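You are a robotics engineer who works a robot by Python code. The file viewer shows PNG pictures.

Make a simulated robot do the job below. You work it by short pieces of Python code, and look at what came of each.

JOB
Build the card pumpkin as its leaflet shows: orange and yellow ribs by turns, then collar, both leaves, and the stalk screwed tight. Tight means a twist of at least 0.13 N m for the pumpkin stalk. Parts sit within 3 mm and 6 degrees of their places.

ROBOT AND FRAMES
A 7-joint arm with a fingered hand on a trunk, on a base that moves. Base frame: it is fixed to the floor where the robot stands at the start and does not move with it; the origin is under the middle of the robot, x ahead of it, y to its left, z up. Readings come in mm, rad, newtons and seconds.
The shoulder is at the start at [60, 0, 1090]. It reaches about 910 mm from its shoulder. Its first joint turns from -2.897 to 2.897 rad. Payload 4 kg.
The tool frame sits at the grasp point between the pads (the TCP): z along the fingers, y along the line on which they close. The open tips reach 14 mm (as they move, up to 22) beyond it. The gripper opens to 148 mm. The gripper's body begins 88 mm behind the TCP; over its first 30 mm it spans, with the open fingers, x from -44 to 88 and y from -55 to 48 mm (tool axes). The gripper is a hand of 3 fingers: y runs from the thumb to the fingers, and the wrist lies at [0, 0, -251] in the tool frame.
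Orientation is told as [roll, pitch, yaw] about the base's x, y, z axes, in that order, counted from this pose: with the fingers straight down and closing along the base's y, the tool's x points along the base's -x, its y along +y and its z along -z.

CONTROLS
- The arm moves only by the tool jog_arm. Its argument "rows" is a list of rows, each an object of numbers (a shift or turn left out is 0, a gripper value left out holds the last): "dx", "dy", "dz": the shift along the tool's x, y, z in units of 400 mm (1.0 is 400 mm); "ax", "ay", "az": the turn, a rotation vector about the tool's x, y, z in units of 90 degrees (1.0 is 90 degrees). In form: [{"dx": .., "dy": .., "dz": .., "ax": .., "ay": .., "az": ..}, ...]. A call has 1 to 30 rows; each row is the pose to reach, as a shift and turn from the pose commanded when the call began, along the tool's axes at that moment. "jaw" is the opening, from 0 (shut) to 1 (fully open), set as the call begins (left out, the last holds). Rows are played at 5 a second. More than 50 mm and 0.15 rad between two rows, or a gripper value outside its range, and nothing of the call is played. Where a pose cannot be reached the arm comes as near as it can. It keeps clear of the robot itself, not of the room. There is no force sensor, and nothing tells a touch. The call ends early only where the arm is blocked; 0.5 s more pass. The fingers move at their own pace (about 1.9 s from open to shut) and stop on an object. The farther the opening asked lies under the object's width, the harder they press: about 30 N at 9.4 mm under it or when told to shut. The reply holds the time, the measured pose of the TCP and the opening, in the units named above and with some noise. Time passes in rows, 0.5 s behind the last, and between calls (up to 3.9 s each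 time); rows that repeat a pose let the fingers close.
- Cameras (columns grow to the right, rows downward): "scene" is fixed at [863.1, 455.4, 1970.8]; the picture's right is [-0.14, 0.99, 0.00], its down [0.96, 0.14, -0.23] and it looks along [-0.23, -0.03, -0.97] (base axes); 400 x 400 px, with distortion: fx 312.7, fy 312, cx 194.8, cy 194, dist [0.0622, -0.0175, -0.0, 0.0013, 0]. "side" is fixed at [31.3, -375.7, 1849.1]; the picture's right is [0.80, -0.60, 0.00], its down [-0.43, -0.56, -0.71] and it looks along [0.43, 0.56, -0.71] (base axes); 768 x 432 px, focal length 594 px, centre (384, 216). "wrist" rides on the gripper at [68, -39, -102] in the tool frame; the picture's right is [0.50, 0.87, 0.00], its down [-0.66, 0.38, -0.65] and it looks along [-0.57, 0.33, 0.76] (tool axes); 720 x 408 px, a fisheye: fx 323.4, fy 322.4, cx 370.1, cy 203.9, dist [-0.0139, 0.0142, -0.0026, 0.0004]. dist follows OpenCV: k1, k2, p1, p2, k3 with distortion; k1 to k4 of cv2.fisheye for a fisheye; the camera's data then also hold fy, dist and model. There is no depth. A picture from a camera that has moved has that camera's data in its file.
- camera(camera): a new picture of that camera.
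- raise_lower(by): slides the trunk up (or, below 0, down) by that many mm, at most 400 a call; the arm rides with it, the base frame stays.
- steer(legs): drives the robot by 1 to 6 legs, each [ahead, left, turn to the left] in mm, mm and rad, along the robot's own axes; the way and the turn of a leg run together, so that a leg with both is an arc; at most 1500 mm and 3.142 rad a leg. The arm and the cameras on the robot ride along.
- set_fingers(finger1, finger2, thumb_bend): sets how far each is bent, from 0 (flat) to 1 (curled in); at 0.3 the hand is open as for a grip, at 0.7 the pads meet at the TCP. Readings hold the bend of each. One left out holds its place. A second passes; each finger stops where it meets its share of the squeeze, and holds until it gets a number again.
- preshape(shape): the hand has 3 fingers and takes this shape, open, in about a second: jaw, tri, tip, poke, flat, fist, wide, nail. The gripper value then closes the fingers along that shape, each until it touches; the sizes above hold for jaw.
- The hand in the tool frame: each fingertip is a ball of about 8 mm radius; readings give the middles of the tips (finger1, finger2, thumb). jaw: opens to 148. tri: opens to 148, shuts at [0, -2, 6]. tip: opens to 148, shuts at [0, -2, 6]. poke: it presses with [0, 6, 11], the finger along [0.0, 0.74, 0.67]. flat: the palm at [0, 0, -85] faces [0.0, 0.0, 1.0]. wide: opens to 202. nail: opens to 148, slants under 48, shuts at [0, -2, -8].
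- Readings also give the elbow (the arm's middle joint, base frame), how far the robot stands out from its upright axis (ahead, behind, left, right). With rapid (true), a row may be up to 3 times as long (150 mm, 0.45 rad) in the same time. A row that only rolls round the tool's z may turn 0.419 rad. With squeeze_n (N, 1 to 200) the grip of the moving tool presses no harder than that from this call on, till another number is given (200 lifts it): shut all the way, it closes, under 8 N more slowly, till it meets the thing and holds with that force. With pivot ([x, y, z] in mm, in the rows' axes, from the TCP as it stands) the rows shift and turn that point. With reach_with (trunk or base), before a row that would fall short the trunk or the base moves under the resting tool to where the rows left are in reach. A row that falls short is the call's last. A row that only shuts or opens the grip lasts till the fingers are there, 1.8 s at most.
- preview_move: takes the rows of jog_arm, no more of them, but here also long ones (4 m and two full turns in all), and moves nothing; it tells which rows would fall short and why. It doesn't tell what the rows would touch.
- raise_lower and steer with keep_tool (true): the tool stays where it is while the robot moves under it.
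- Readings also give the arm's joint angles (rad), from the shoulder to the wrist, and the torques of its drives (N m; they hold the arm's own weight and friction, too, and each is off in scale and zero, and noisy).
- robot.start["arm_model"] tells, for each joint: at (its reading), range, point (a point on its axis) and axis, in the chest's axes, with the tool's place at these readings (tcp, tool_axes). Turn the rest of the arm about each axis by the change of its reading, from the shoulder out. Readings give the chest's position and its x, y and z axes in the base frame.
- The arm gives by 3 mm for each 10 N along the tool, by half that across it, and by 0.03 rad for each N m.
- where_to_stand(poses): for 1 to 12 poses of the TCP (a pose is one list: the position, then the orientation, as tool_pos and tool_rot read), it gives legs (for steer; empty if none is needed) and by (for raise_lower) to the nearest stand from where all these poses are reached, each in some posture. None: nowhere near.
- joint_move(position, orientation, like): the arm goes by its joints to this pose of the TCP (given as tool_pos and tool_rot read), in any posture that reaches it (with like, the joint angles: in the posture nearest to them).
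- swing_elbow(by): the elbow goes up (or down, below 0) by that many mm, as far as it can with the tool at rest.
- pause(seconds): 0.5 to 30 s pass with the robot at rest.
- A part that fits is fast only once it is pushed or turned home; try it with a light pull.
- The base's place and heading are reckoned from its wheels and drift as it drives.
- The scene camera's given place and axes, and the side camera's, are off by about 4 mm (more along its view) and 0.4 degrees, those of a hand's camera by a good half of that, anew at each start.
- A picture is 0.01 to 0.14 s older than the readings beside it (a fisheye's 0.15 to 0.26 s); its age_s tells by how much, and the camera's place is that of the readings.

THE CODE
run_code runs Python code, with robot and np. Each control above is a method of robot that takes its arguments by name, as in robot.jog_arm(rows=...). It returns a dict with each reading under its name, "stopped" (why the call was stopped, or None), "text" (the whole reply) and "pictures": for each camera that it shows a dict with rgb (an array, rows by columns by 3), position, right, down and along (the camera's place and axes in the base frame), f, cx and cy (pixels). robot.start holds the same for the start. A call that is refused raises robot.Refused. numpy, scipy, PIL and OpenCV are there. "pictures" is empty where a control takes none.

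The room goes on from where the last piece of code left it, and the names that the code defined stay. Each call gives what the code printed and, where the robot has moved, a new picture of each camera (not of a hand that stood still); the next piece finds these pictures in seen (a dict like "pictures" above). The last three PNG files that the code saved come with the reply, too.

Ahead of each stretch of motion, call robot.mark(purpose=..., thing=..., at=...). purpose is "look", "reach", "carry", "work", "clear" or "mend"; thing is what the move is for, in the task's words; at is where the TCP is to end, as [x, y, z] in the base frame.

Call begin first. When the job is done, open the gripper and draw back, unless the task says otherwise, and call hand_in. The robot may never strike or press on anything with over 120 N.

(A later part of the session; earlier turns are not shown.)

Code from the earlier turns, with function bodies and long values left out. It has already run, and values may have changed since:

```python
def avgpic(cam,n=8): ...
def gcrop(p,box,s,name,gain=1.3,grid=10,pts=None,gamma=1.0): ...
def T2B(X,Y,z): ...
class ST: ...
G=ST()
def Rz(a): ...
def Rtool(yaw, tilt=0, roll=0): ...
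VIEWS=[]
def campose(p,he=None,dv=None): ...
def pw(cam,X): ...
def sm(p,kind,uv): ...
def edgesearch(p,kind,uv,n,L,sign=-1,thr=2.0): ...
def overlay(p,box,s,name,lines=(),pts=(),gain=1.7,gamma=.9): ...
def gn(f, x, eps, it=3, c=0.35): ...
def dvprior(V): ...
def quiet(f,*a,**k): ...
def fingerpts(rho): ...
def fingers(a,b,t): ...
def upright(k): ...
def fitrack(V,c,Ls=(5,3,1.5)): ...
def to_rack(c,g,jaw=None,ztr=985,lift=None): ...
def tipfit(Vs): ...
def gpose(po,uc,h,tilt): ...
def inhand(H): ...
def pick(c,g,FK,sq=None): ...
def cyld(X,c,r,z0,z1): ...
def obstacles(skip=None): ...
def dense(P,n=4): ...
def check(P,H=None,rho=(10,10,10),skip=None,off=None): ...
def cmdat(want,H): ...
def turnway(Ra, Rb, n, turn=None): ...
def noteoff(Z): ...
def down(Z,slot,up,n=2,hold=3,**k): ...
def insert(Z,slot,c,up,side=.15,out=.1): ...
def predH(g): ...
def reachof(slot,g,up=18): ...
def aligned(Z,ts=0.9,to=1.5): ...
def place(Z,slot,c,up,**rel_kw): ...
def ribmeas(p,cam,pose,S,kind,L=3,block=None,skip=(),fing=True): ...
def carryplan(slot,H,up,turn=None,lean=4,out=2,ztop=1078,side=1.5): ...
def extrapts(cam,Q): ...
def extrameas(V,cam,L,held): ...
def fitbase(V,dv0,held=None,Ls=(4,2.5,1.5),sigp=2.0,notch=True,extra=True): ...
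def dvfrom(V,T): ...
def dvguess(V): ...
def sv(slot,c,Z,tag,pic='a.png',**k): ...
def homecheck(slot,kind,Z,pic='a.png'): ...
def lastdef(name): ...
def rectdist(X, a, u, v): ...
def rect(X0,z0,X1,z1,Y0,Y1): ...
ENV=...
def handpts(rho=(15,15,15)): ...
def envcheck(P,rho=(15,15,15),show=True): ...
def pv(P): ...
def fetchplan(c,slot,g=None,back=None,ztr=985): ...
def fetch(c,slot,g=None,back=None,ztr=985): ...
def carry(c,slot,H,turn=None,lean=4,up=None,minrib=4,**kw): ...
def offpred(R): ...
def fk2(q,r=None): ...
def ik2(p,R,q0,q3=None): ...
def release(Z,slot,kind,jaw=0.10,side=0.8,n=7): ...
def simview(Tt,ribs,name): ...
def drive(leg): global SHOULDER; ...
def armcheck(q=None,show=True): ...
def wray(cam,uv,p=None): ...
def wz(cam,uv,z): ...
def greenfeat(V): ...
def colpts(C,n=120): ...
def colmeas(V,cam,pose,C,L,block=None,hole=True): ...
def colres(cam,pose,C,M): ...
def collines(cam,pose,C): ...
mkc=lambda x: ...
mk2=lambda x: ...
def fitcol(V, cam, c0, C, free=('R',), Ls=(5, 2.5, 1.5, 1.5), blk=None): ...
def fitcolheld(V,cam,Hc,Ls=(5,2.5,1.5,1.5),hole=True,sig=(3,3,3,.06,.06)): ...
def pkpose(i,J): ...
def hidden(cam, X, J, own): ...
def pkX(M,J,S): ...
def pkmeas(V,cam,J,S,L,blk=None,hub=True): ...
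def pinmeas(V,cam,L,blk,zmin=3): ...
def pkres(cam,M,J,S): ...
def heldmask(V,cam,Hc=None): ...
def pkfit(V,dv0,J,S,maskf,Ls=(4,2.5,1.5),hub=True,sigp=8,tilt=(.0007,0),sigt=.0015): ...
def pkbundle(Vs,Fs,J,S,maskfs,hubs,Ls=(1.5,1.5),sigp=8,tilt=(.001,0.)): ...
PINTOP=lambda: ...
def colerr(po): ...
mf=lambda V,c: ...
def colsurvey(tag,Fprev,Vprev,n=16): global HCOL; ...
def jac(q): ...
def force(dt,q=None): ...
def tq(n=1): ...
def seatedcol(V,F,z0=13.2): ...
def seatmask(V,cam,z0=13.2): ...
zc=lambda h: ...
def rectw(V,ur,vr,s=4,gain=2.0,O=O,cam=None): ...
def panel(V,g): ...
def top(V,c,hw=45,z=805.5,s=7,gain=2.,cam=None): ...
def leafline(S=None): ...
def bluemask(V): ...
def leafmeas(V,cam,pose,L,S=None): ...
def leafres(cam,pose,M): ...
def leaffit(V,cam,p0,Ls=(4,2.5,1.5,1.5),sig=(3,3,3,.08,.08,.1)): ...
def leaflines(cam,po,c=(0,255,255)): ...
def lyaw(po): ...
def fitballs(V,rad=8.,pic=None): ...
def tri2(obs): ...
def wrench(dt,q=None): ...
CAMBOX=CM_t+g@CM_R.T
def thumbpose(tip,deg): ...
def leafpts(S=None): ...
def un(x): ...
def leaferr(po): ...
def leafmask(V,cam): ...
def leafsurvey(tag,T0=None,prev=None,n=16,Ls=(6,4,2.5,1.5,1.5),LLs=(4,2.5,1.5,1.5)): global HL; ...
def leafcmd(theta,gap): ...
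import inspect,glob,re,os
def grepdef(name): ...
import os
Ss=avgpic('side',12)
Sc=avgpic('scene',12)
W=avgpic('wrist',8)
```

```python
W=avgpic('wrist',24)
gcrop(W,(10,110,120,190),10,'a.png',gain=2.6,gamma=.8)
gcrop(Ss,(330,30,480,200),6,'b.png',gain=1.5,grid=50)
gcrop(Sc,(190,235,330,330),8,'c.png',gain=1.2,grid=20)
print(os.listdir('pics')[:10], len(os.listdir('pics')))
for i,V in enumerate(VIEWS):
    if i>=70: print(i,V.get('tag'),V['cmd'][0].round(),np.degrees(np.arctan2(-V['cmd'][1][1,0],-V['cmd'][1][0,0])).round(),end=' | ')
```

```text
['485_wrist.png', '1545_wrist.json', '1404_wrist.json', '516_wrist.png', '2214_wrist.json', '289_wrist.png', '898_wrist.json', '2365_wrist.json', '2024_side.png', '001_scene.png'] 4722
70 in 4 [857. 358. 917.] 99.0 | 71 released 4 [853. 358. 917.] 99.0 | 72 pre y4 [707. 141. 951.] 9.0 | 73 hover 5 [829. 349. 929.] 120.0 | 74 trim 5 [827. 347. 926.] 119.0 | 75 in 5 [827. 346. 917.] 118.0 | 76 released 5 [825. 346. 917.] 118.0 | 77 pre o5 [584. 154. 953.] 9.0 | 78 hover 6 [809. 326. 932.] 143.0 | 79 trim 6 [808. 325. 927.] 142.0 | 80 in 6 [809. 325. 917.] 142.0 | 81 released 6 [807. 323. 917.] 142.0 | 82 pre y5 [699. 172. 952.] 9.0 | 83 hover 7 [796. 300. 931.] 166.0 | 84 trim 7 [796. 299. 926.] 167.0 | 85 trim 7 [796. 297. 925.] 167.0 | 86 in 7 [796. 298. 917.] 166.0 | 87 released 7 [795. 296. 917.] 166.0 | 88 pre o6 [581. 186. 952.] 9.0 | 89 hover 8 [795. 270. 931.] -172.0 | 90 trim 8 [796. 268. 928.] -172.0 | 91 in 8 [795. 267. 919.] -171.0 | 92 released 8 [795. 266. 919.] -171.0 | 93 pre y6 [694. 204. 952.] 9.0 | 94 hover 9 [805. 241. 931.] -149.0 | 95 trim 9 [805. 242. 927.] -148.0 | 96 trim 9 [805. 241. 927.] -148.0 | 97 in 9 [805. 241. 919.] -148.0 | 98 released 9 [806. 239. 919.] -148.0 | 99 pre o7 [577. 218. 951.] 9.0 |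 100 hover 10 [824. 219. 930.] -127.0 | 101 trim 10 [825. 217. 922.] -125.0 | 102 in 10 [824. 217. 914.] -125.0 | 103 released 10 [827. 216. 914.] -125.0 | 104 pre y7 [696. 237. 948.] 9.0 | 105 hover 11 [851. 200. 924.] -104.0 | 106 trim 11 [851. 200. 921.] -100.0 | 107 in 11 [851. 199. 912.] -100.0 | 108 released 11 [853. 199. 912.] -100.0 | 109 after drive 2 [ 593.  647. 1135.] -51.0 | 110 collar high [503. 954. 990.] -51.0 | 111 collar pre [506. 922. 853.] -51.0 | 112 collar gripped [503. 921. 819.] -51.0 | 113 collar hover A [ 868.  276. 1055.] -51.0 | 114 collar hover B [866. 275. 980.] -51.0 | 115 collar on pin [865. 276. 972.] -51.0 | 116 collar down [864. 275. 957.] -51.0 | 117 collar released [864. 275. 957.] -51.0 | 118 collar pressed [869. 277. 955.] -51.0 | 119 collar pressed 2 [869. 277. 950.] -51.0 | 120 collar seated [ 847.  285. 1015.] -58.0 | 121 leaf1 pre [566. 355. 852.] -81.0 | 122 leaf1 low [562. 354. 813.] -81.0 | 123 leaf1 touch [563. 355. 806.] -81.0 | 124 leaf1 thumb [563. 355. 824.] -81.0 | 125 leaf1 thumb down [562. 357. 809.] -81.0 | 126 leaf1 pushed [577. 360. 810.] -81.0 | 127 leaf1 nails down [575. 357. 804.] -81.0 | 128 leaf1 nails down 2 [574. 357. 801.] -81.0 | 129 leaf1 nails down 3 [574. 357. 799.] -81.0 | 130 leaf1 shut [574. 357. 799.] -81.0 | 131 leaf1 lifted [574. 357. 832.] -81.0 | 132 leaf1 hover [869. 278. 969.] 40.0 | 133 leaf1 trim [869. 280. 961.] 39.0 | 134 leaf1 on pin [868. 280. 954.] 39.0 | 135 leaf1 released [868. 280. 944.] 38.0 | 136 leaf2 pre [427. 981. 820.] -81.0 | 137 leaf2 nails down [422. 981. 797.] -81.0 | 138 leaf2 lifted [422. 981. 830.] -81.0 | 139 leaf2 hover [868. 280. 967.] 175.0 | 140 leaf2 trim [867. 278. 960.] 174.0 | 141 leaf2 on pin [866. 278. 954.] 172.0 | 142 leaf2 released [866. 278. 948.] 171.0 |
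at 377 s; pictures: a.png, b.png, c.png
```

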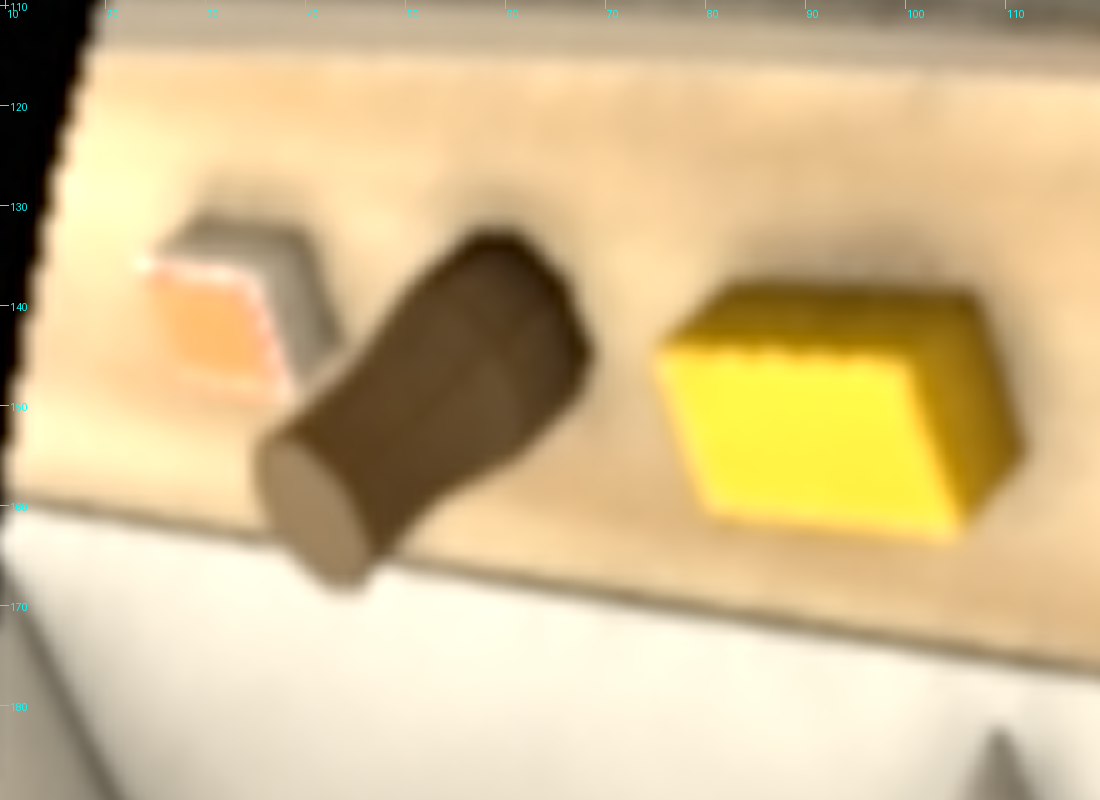

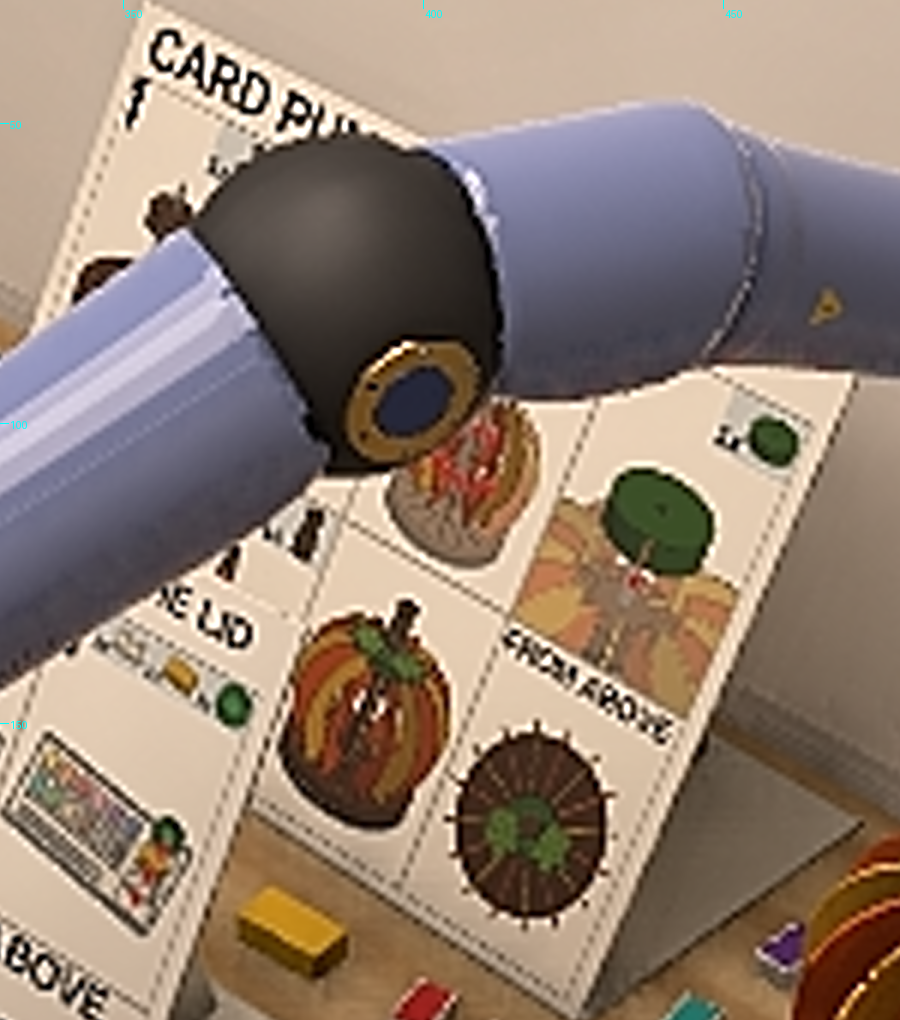

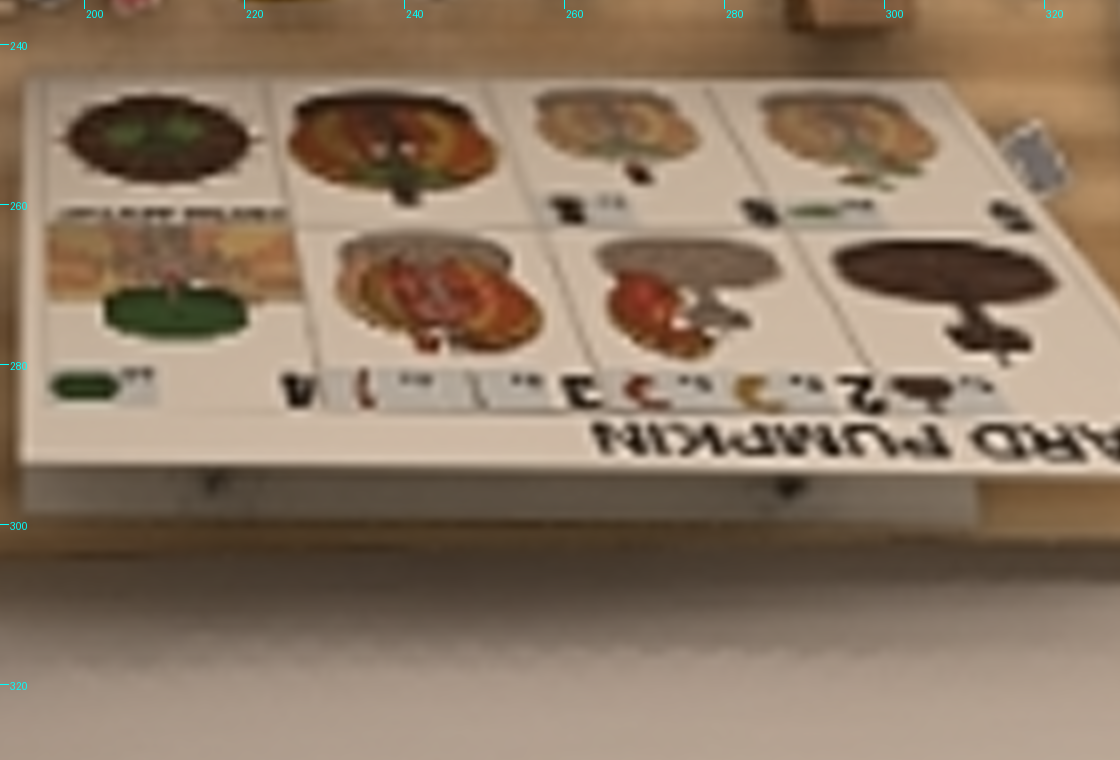

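```python
from PIL import Image, ImageDraw
S0=T2B(782,516,803); print(S0, VIEWS[142].keys())
cands=[]
for i,V in enumerate(VIEWS):
    try:
        cam=campose(V,dv=dvprior(V))
    except Exception as e:
        continue
    X=np.array([np.ravel(S0)+[0,0,0],np.ravel(S0)+[0,0,45]]); c=(X-cam[0])@cam[1]
    if (c[:,2]<=0).any(): continue
    uv=pw(cam,X)
    if (uv[:,0]>20).all() and (uv[:,0]<700).all() and (uv[:,1]>5).all() and (uv[:,1]<400).all(): cands.append((i,np.linalg.norm(c[0]),uv.mean(0)))
print([(i,round(d)) for i,d,u in cands])
sel=sorted(cands,key=lambda c:c[1])[:40]
im=Image.new('RGB',(8*200,5*200))
for k,(i,d,u) in enumerate(sel):
    t=gcrop(VIEWS[i],(int(u[0])-33,int(u[1])-33,int(u[0])+33,int(u[1])+33),3,None,gain=2.2,grid=1000); ImageDraw.Draw(t).text((3,3),f'{i} {d:.0f}',fill=(0,0,255)); im.paste(t,(200*(k%8),200*(k//8)))
im.save('a.png')
```

```text
[696.05 627.13 803.  ] dict_keys(['position', 'right', 'down', 'along', 'f', 'cx', 'cy', 'fy', 'dist', 'model', 'age_s', 'rgb', 'f32', 'tag', 'r', 'cmd', 'Rc', 'blue', 'Fl', 'Fls', 'Fo', 'Fos', 'Fy', 'Fys', 'FG', 'FGs', 'Ff', 'Ffs', 'FLG', 'FLGs'])
[(0, 756), (1, 756), (2, 745), (3, 729), (4, 742), (19, 714), (20, 694), (29, 715), (34, 682), (43, 688), (50, 655), (51, 485), (52, 484), (53, 484), (54, 479), (55, 477), (56, 660), (57, 479), (58, 478), (59, 473), (60, 470), (61, 625), (62, 462), (63, 460), (64, 460), (65, 455), (66, 453), (67, 628), (68, 447), (69, 442), (70, 438), (71, 436), (72, 593), (77, 604), (78, 427), (79, 424), (80, 419), (81, 420), (82, 570), (88, 575), (93, 542), (99, 548), (104, 504), (109, 472), (110, 533), (111, 444), (112, 437), (132, 522), (133, 516), (134, 512), (135, 506), (139, 478), (140, 476), (141, 474), (142, 472)]
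at 377 s; pictures: a.png
```

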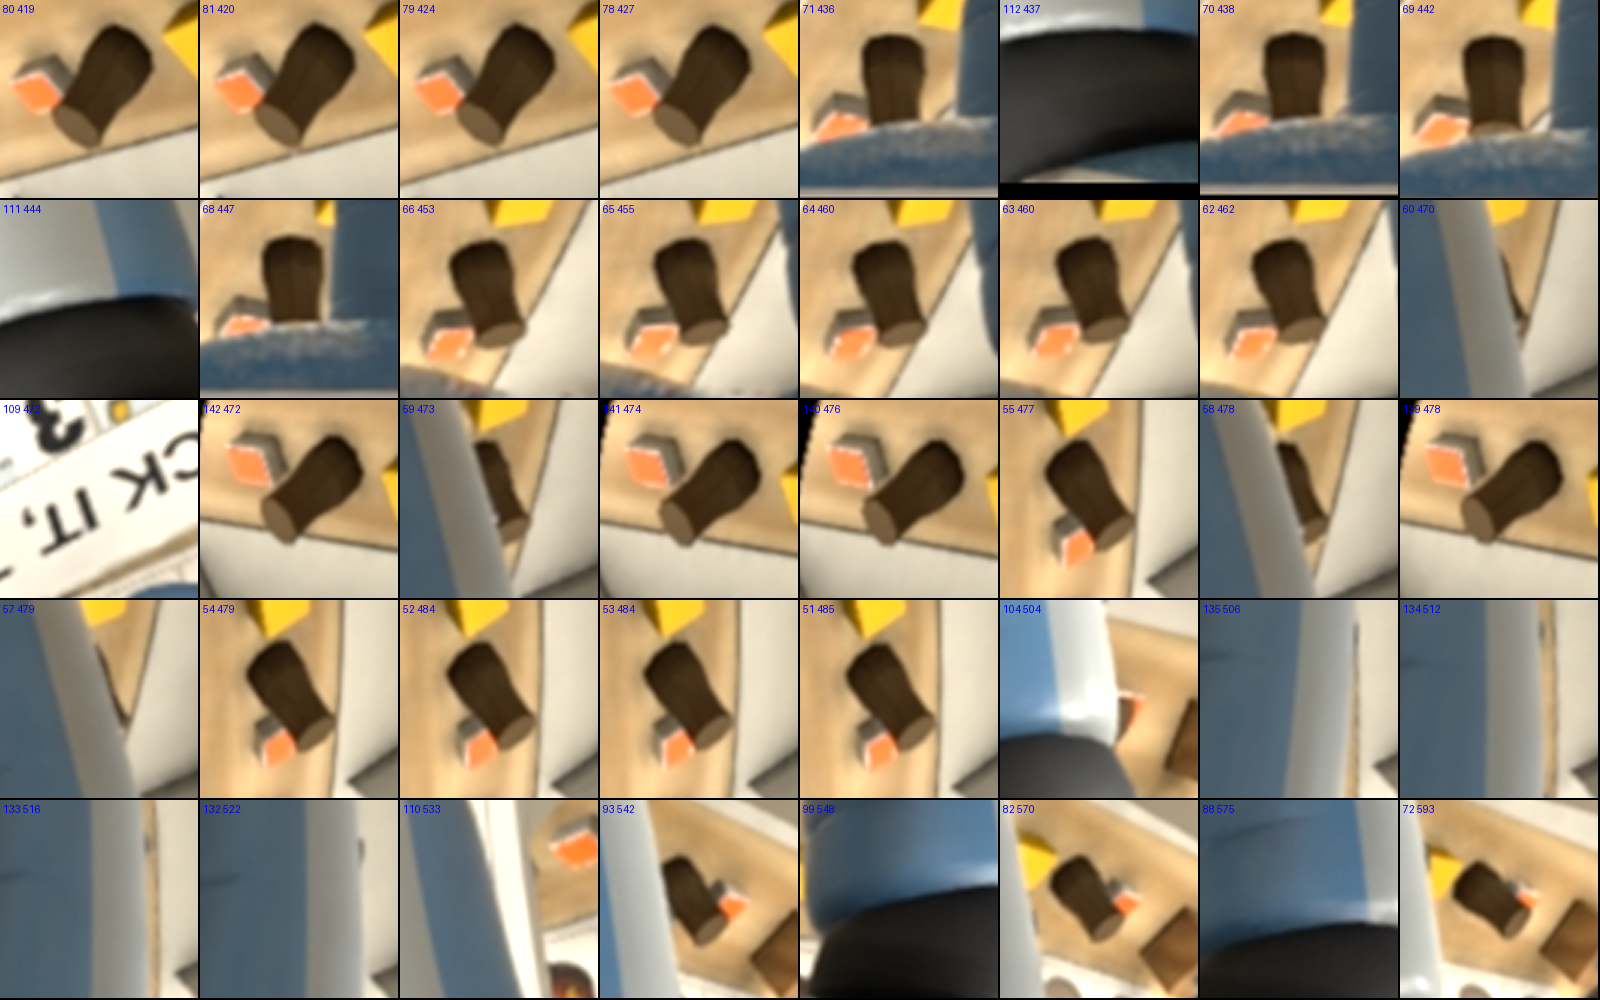

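```python
from scipy.ndimage import map_coordinates
def elev(V,cam,c,hw=25,z0=-15,z1=65,s=8,gain=3.,gamma=.8,grid=True):
    d=np.ravel(c)[:2]-cam[0][:2]; d/=np.linalg.norm(d); rt=np.array([d[1],-d[0],0])
    u=np.arange(-hw,hw,1/s); z=np.arange(z1,z0,-1/s); U,Z=np.meshgrid(u,z)
    X=np.ravel(c)+U.reshape(-1,1)*rt+Z.reshape(-1,1)*np.array([0,0,1.]); uv=pw(cam,X)
    f=V['f32']; out=np.stack([map_coordinates(f[...,k],[uv[:,1],uv[:,0]],order=3) for k in range(3)],-1).reshape(len(z),len(u),3)
    im=Image.fromarray((255*np.clip(out*gain/255,0,1)**gamma).astype(np.uint8)); D=ImageDraw.Draw(im)
    if grid:
        for zz in range(0,z1,10): D.line([(0,(z1-zz)*s),(12,(z1-zz)*s)],fill=(0,0,255)); D.text((14,(z1-zz)*s-5),str(zz),fill=(0,0,255))
        for uu in range(-20,21,5): D.line([((uu+hw)*s,0),((uu+hw)*s,12 if uu%10==0 else 6)],fill=(0,0,255))
    return im
S0=np.ravel(S0)
im=Image.new('RGB',(1600,1280))
for k,i in enumerate([80,78,66,64,54,142,82,72]):
    V=VIEWS[i]; cam=campose(V,dv=dvprior(V)); t=elev(V,cam,S0); ImageDraw.Draw(t).text((3,20),f'{i} el {np.degrees(np.arctan2(cam[0][2]-825,np.linalg.norm(cam[0][:2]-S0[:2]))):.0f}',fill=(0,0,255)); im.paste(t,(400*(k%4),640*(k//4)))
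im.save('a.png')
```

```text
at 377 s; pictures: a.png
```

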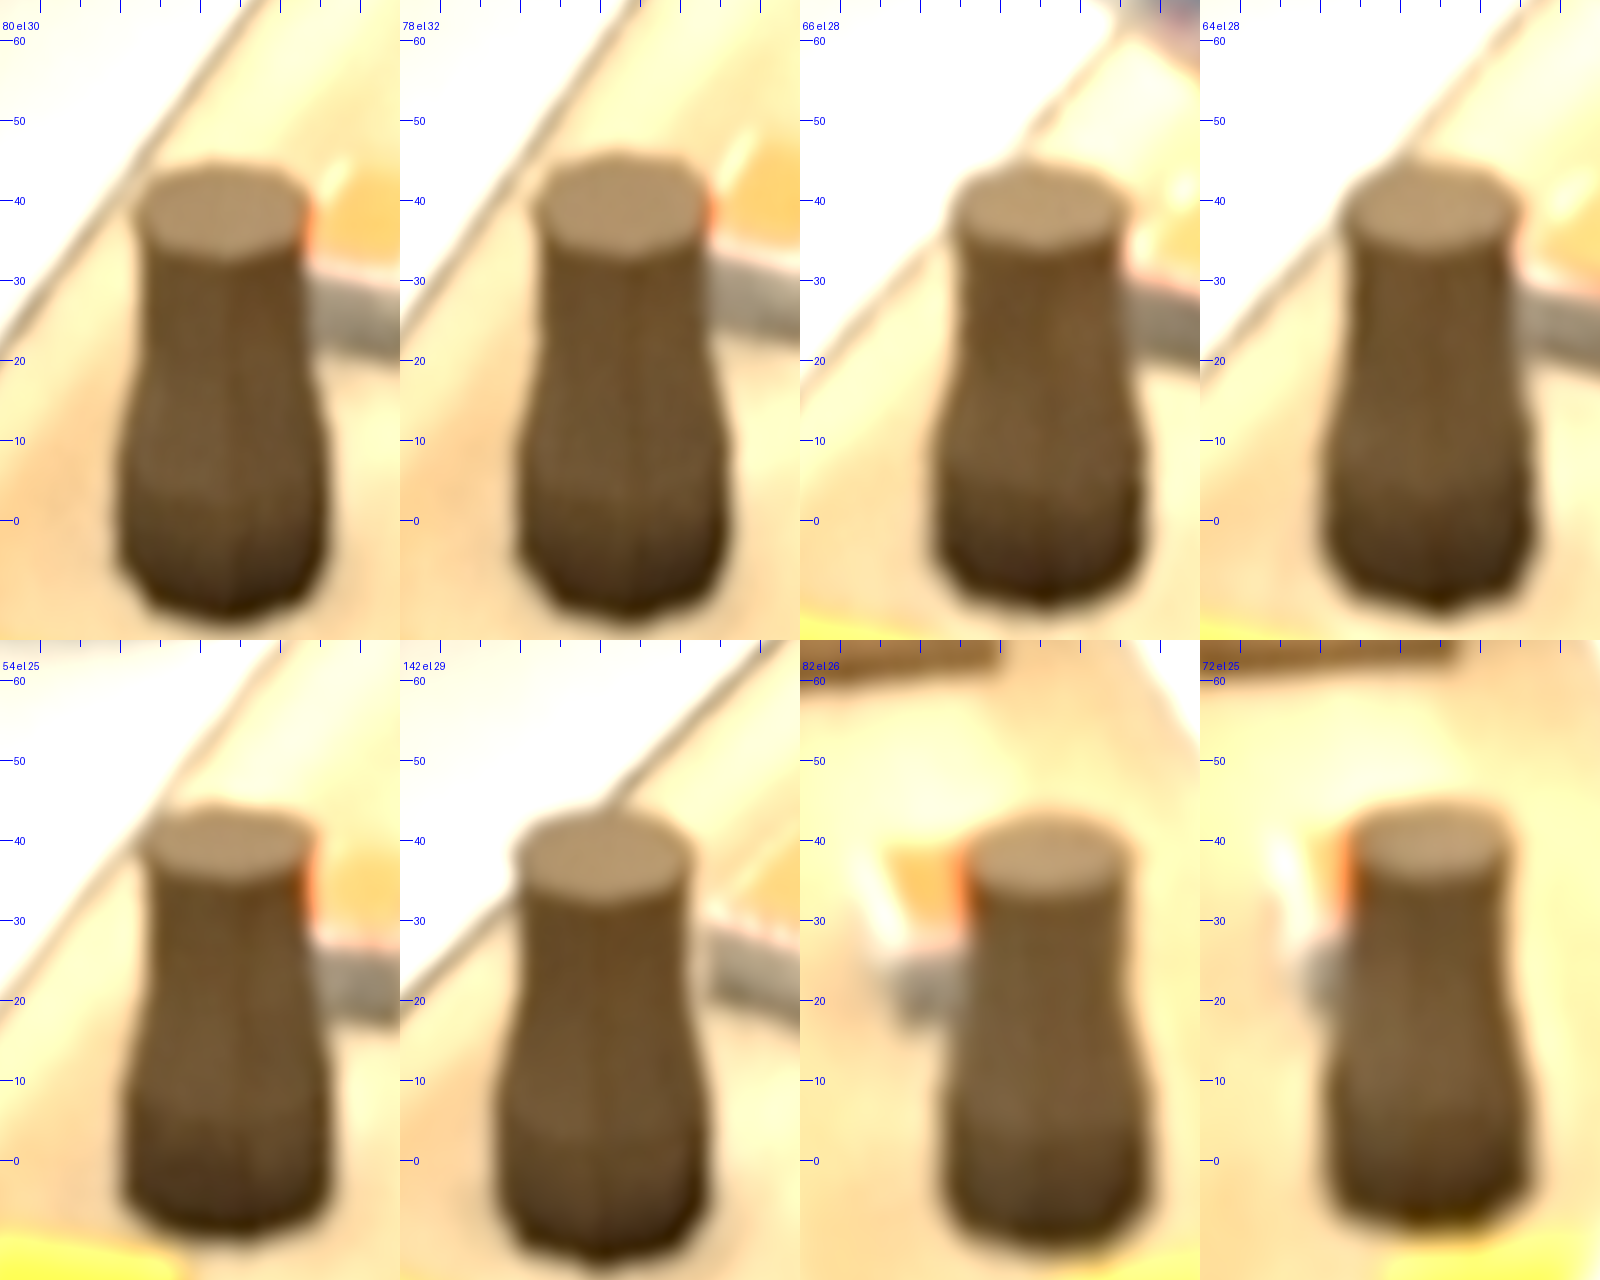

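```python
print(VIEWS[142]['r'].keys())
for i in [78,80,81,111,112,113,114,115,116,117,118,119,120,129,130,131,132,137,138,139,141,142]:
    r=VIEWS[i]['r']; k=[k for k in r if 'tip' in k.lower()]
    t=np.array(r[k[0]],float) if not isinstance(r[k[0]],dict) else np.array(list(r[k[0]].values()),float)
    print(i,VIEWS[i]['tag'],'rho',np.hypot(t[:,0],t[:,1]).round(1),'z',t[:,2].round(1),{k:v for k,v in r.items() if 'open' in k.lower() or 'bend' in k.lower()})
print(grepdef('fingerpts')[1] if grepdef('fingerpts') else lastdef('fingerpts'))
for rho in (18,30): 
    Q,rad=fingerpts((rho,)*3)[2]; print(rho,np.c_[-Q[:,1],Q[:,2],rad].round(0).tolist())
print(robot.start['arm_model'])
```

```text
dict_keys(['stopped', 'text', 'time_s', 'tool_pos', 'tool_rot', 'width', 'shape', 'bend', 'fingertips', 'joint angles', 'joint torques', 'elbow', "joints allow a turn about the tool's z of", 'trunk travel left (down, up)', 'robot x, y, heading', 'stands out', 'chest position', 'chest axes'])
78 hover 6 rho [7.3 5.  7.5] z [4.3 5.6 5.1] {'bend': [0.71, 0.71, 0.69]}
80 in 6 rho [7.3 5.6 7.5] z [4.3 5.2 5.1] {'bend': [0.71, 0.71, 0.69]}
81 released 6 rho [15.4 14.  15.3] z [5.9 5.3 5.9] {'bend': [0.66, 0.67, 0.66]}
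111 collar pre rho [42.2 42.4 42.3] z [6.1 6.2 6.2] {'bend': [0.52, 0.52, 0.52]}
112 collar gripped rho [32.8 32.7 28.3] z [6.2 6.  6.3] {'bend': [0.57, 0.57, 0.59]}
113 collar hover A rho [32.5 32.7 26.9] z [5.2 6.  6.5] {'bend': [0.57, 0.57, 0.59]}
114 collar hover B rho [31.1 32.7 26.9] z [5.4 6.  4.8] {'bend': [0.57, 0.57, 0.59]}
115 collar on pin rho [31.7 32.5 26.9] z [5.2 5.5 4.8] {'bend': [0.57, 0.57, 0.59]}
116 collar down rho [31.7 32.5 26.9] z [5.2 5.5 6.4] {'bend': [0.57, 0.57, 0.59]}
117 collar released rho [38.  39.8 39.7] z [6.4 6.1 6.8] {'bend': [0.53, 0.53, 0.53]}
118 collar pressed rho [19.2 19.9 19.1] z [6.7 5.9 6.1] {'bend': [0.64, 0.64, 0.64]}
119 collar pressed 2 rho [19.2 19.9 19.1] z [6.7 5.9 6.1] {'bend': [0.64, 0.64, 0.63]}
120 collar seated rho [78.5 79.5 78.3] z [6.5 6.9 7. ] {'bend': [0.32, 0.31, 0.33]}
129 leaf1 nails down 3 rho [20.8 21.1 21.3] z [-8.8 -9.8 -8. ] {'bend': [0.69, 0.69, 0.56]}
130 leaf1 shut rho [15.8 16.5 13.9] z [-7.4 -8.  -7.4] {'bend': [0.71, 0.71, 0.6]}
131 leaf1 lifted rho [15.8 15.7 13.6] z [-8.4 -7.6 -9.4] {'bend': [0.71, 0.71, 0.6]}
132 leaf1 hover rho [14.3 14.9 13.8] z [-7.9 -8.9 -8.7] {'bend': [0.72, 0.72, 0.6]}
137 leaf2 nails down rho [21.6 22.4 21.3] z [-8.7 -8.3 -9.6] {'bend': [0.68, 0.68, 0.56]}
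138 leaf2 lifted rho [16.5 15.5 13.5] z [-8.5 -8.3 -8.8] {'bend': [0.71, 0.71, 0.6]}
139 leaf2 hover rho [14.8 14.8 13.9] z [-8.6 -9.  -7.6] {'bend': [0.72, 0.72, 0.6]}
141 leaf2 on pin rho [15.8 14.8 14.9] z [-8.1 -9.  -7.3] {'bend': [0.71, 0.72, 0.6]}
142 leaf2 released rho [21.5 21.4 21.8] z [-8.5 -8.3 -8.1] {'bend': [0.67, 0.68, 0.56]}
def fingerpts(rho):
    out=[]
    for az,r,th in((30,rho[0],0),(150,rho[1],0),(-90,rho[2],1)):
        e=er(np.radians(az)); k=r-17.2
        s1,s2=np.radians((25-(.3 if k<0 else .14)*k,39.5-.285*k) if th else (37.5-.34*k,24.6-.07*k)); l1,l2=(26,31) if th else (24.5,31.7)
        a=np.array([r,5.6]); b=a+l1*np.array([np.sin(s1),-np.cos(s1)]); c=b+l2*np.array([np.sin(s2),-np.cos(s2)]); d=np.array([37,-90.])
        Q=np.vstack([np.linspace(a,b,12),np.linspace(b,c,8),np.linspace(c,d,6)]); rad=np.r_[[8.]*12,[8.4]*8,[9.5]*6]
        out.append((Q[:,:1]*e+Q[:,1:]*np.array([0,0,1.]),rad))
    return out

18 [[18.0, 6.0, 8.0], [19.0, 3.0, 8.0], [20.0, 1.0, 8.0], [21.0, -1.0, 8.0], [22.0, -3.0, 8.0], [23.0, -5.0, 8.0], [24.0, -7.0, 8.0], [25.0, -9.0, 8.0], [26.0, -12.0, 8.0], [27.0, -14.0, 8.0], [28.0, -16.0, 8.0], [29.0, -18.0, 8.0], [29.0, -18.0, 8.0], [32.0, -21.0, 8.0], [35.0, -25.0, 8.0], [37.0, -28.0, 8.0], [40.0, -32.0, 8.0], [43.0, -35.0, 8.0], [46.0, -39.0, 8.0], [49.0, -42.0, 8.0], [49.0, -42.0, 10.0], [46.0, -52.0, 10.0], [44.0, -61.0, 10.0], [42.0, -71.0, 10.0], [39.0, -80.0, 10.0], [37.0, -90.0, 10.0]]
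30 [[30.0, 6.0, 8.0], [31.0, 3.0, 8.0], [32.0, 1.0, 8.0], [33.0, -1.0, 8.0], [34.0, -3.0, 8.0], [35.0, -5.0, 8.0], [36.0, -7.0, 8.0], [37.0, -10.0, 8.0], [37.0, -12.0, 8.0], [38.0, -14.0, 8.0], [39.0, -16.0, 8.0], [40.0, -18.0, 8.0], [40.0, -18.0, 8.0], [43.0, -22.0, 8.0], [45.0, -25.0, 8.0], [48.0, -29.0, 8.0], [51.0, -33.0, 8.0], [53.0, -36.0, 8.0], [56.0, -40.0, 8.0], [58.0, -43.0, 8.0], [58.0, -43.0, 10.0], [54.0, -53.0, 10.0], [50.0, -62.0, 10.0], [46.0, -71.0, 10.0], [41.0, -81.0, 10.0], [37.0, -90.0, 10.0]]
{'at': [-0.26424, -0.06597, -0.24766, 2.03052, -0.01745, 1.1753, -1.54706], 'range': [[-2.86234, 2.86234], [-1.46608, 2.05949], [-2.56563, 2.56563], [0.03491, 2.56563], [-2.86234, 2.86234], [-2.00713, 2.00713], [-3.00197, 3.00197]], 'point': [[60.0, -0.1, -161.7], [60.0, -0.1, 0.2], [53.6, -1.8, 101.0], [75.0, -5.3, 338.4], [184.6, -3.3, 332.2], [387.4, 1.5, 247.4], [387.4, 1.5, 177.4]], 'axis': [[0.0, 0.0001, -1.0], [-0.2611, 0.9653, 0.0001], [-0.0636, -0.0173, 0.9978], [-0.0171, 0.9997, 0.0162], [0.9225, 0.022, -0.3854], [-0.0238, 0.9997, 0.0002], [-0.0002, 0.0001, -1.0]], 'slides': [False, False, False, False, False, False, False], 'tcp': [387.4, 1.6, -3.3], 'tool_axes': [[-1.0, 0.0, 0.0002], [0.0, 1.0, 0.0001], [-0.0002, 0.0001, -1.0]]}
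at 377 s; pictures: none, as the robot has not moved
```

```python
q=np.array(G.last['joint angles']); p,R,J=fk2(q); print(J.round(), p.round(1), G.p)
def pside(X):
    c=(np.atleast_2d(X)-np.array(Ss['position']))@np.array([Ss['right'],Ss['down'],Ss['along']]).T
    return c[:,:2]/c[:,2:]*Ss['f']+[Ss['cx'],Ss['cy']],c[:,2]
im=gcrop(Ss,(340,20,580,200),6,None,gain=1.4,grid=1000); D=ImageDraw.Draw(im)
for X,r_ in [(J[3],55),(J[5],35),(J[3]+(J[5]-J[3])*.5,45),(J[3]+(J[5]-J[3])*.75,40),(J[6],37),(p-R[:,2]*110,48)]:
    u,d=pside(X); u=(u[0]-[340,20]+.5)*6; rr=r_/d[0]*Ss['f']*6; D.ellipse([u[0]-rr,u[1]-rr,u[0]+rr,u[1]+rr],outline=(255,0,0))
u,d=pside(J); D.line([tuple((a-[340,20]+.5)*6) for a in u[1:]],fill=(0,255,0))
for k in ['pumpkin leaflet','paint leaflet']:
    a,uu,vv=ENV[k]; u,d=pside([a,a+uu,a+uu+vv,a+vv,a]); D.line([tuple((a-[340,20]+.5)*6) for a in u],fill=(0,255,255))
im.save('a.png')
SG=np.ravel(T2B(785,508,803+31+6)); Rg=Rtool(np.radians(68.6))
for q3 in (-.6,-.3,0,.138,.3,.6):
    q0=q.copy(); q0[6]=-2.6; qq,e=ik2(SG,Rg,q0,q3); print(q3,qq.round(2),round(e,1),end=' '); armcheck(qq)
envcheck([(SG,Rg)],rho=(28,28,28))
```

```text
[[ 263.  396.  987.]
 [ 263.  396. 1149.]
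 [ 347.  375. 1201.]
 [ 561.  325. 1294.]
 [ 669.  307. 1285.]
 [ 868.  282. 1197.]
 [ 869.  282. 1127.]] [868.6 281.9 946.3] [866.11 277.59 948.21]
-0.6 [-0.75  0.97 -0.6   1.68  0.77  0.74 -2.86] 0.0 arm room {'pumpkin leaflet': 144, 'paint leaflet': 19, 'wall': 233} elbow [ 549.  539. 1313.]
-0.3 [-0.54  0.89 -0.3   1.68  0.4   0.63 -2.6 ] 0.0 arm room {'pumpkin leaflet': 144, 'paint leaflet': 23, 'wall': 233} elbow [ 568.  489. 1333.]
0 [-0.32  0.87 -0.    1.68 -0.    0.59 -2.3 ] 0.0 arm room {'pumpkin leaflet': 144, 'paint leaflet': 25, 'wall': 233} elbow [ 585.  441. 1339.]
0.138 [-0.22  0.87  0.14  1.68 -0.19  0.6  -2.15] 0.0 arm room {'pumpkin leaflet': 144, 'paint leaflet': 25, 'wall': 233} elbow [ 592.  419. 1337.]
0.3 [-0.1   0.89  0.3   1.68 -0.4   0.63 -1.99] 0.0 arm room {'pumpkin leaflet': 144, 'paint leaflet': 25, 'wall': 233} elbow [ 601.  392. 1333.]
0.6 [ 0.11  0.97  0.6   1.68 -0.77  0.74 -1.73] 0.0 arm room {'pumpkin leaflet': 144, 'paint leaflet': 25, 'wall': 233} elbow [ 615.  341. 1313.]
room {'pumpkin leaflet': 6, 'paint leaflet': 20, 'wall': 84}
at 377 s; pictures: a.png
```

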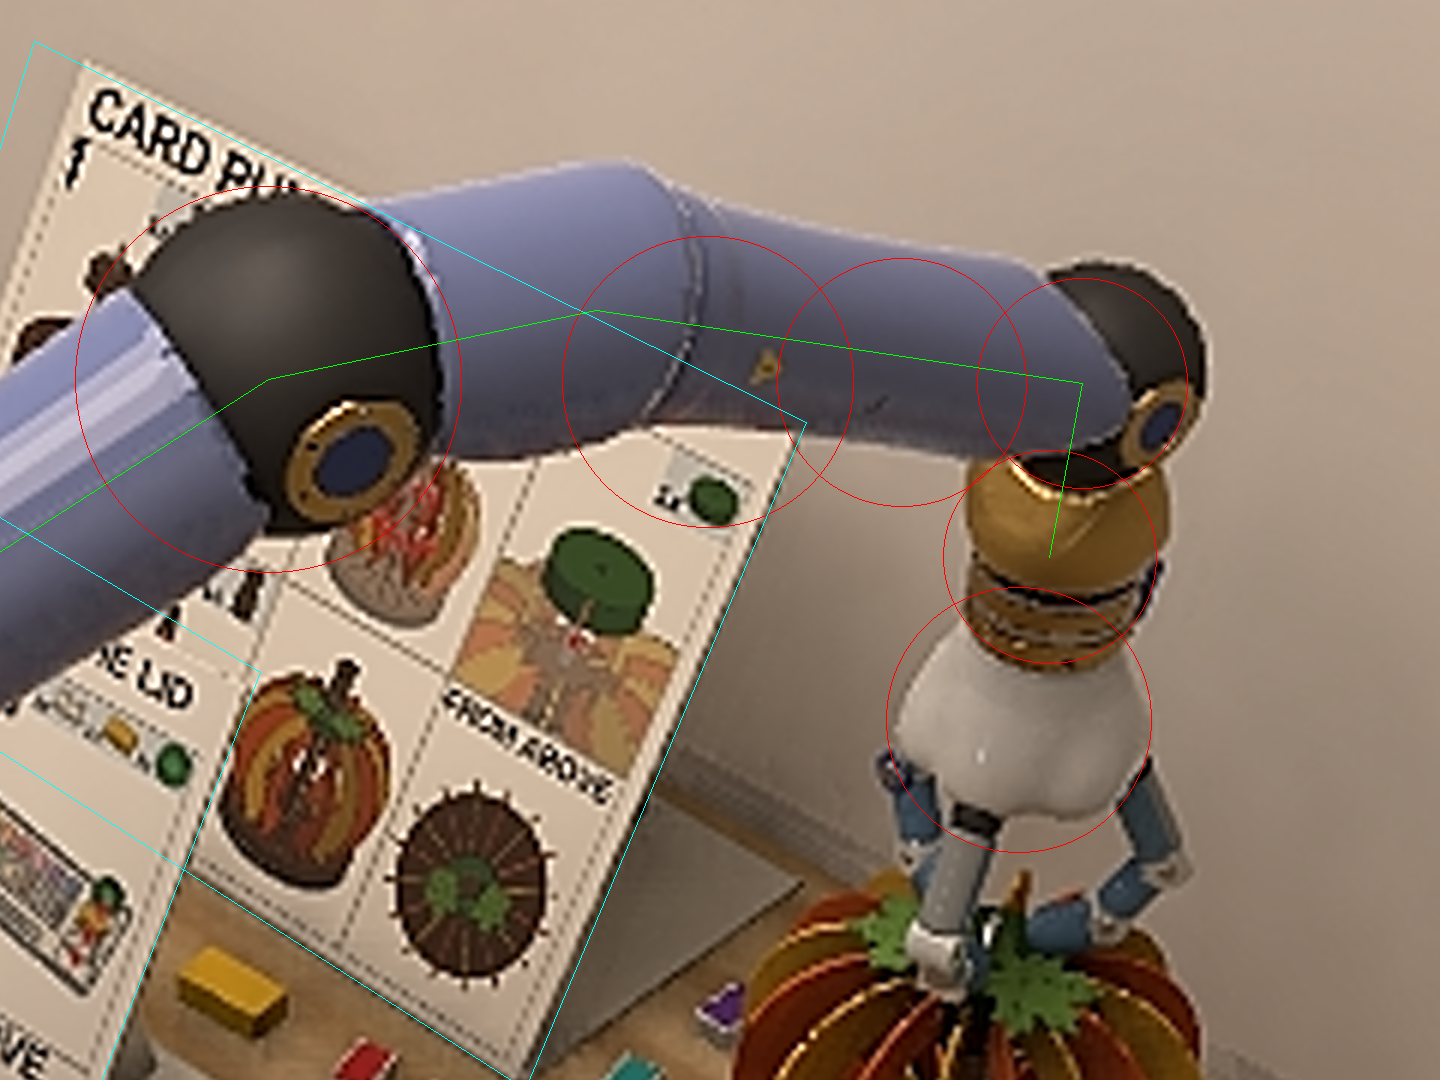

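```python
src='''
ST=dict(r=np.array([13.6,13.6,10.4,11.3]),h=np.array([0,14.,28,44.]))
A8=np.arange(8)*np.pi/4
def stverts(S): return np.array([np.c_[r*np.cos(A8),r*np.sin(A8),np.full(8,h)] for r,h in zip(S['r'],S['h'])])
def stinside(S,X,m=0.):
    n=np.c_[np.cos(A8+np.pi/8),np.sin(A8+np.pi/8)]; d=(X[...,:2]@n.T).max(-1)/np.cos(np.pi/8)
    return (X[...,2]>m)&(X[...,2]<S['h'][-1]-m)&(d<np.interp(X[...,2],S['h'],S['r'])-m)
def stedges(S,cam,T,ds=1.2):
    # samples (level a, corner a, level b, corner b, t, kind) on the outline and the top's rim
    c=(cam[0]-T[0])@T[1]; Vv=stverts(S); nl=len(Vv); vis=np.zeros((nl-1,8),bool)
    for l in range(nl-1):
        for k in range(8):
            a,b,d=Vv[l,k],Vv[l,(k+1)%8],Vv[l+1,k]; vis[l,k]=np.cross(b-a,d-a)@(c-a)>0
    E=[]
    for l in range(nl-1):
        for k in range(8):
            if vis[l,k]!=vis[l,k-1]: E.append((l,k,l+1,k,0))
            if l>0 and vis[l,k]!=vis[l-1,k]: E.append((l,k,l,(k+1)%8,0))
    for k in range(8):
        if vis[0,k]: E.append((0,k,0,(k+1)%8,1))
        E.append((nl-1,k,nl-1,(k+1)%8,2 if vis[-1,k] else 3))
    out=[]
    for la,ka,lb,kb,kind in E:
        n=max(2,int(np.linalg.norm(Vv[la,ka]-Vv[lb,kb])/ds))
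        for t in (np.arange(n)+.5)/n*.8+.1: out.append((la,ka,lb,kb,t,kind))
    out=np.array(out); X=stX(S,out); d=c-X; d/=np.linalg.norm(d,axis=1,keepdims=True)
    hid=stinside(S,X[:,None]+d[:,None]*np.arange(.5,60,.7)[None,:,None],.05).any(1)
    return out[~hid]
def stX(S,E,dt=0):
    Vv=stverts(S); i=E[:,:4].astype(int); t=E[:,4:5]+dt; return Vv[i[:,0],i[:,1]]*(1-t)+Vv[i[:,2],i[:,3]]*t
def stmeas(V,cam,S,T,L,mask=None,kind='Fl',thr=1.5,ds=1.2):
    E=stedges(S,cam,T,ds); X=stX(S,E); W_=lambda X:pw(cam,T[0]+X@T[1].T); uv=W_(X); tn=W_(stX(S,E,.02))-uv; n=np.c_[tn[:,1],-tn[:,0]]; n/=np.linalg.norm(n,axis=1,keepdims=True)
    ax=W_(X*[0,0,1]); n*=np.sign(((uv-ax)*n).sum(1))[:,None]
    d,ok,b,fi,fo=edgesearch(V,kind,uv,n,L,sign=1,thr=thr); d2,ok2,b2,_,_=edgesearch(V,kind,uv,n,L,sign=-1,thr=thr)
    top=E[:,5]==2; d=np.where(top,d2,d); ok=np.where(top,ok2,ok)
    far=E[:,5]==3; d3,ok3,b3,_,_=edgesearch(V,kind,uv,n,L,sign=0,thr=thr); d=np.where(far,d3,d); ok=np.where(far,ok3,ok)
    if mask is not None:
        ss=mask.shape[0]//408; ij=np.clip(np.round((uv+.5)*ss-.5).astype(int),0,[mask.shape[1]-1,mask.shape[0]-1]); ok&=mask[ij[:,1],ij[:,0]]==0
    return dict(E=E[ok],m=(uv+d[:,None]*n)[ok],n=n[ok])
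def stres(M,cam,S,T): return ((pw(cam,T[0]+stX(S,M['E'])@T[1].T)-M['m'])*M['n']).sum(1)
def stlines(cam,S,T,col=(255,0,0)):
    E=stedges(S,cam,T,.25); return pw(cam,T[0]+stX(S,E)@T[1].T),col
'''
open('lib43.py','w').write(src); exec(src)
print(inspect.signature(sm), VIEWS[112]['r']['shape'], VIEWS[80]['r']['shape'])
g=grepdef('sm'); print(g and g[1]); g=grepdef('feat'); print(g and g[1])
```

```text
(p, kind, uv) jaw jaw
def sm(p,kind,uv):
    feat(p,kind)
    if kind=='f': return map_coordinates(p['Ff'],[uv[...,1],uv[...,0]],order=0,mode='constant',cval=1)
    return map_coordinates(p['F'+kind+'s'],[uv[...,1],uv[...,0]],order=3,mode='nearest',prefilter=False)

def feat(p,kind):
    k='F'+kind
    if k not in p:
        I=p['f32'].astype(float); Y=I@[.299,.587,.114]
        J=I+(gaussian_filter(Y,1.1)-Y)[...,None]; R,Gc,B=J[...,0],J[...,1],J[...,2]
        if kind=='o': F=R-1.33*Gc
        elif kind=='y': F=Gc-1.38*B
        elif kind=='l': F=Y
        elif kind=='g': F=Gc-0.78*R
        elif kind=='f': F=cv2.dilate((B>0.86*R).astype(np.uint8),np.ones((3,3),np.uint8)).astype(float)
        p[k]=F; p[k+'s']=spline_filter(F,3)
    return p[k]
at 377 s; pictures: none, as the robot has not moved
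```

```python
exec(src.replace("kind='Fl'","kind='l'")); open('lib43.py','w').write(src.replace("kind='Fl'","kind='l'"))
ids=[80,78,79,66,64,62,54,52,142,140]
cams=[campose(VIEWS[i],dv=dvprior(VIEWS[i])) for i in ids]
Sb=np.ravel(T2B(785,508,803))
def mk(x): return dict(r=np.array([x[0],x[1],x[2],x[3]]),h=np.array([0,x[4],x[5],x[6]]))
def Tk(x,k):
    d=Sb-cams[k][0]; rt=np.array([d[1],-d[0],0]); rt/=np.linalg.norm(rt); up=np.cross(rt,d/np.linalg.norm(d))
    return (Sb+x[8+2*k]*rt+x[9+2*k]*up,Rz(x[7]))
best=None
for yaw0 in np.radians([0,15,30]):
    x=np.r_[13.6,13.6,10.4,11.3,14,28,44,yaw0,np.zeros(2*len(ids))]
    for L in (4,3,2,1.5,1.5):
        Ms=[stmeas(VIEWS[i],cams[k],mk(x),Tk(x,k),L) for k,i in enumerate(ids)]
        f=lambda y:(np.concatenate([stres(Ms[k],cams[k],mk(y),Tk(y,k)) for k in range(len(ids))]),np.r_[(y[:7]-[13.6,13.6,10.4,11.3,14,28,44])/(3 if L<2.5 else .01),(y[7]-yaw0)/(.5 if L<2.5 else .001),y[8:]/10])
        x,Cv=gn(f,x,1e-4,3,c=1. if L>2.5 else .3)
    d=f(x)[0]; print(x[:7].round(2),np.degrees(x[7]).round(1),np.median(np.abs(d)).round(3),len(d),x[8:].round(1))
    if best is None or np.median(np.abs(d))<best[0]: best=(np.median(np.abs(d)),x,Ms)
x=best[1]; ST=mk(x); STyaw=x[7]
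im=Image.new('RGB',(1600,1280))
for k,i in enumerate(ids[:8]):
    u=pw(cams[k],Tk(x,k)[0][None]+[0,0,22])[0].astype(int)
    t=overlay(VIEWS[i],(u[0]-25,u[1]-25,u[0]+25,u[1]+25),8,None,[],[stlines(cams[k],ST,Tk(x,k)),(best[2][k]['m'],(0,255,0))],gain=2.2); im.paste(t,(400*(k%4),400*(k//4)))
im.crop((0,0,1600,800)).save('a.png')
```

```text
[13.31 13.38  9.83 11.42 13.12 28.13 42.95] -7.8 0.08 1499 [ 3.   0.7  3.2  1.7  2.7  0.8  5.4  0.9  4.3  0.9  4.   0.4  3.2  0.7  2.4  1.   1.6 -0.1  0.7  0.4]
[13.74 13.97 10.3  11.67 13.5  26.91 42.71] 15.1 0.186 1542 [3.  0.9 3.  1.9 2.6 1.  5.3 1.1 4.2 1.1 3.9 0.5 3.2 0.9 2.4 1.2 1.6 0.1 0.7 0.6]
[13.3  13.37  9.81 11.41 13.1  28.23 42.95] 36.8 0.079 1499 [ 3.   0.7  3.2  1.7  2.7  0.8  5.4  0.8  4.3  0.9  4.   0.3  3.2  0.7  2.4  1.   1.6 -0.1  0.7  0.4]
at 377 s; pictures: a.png
```

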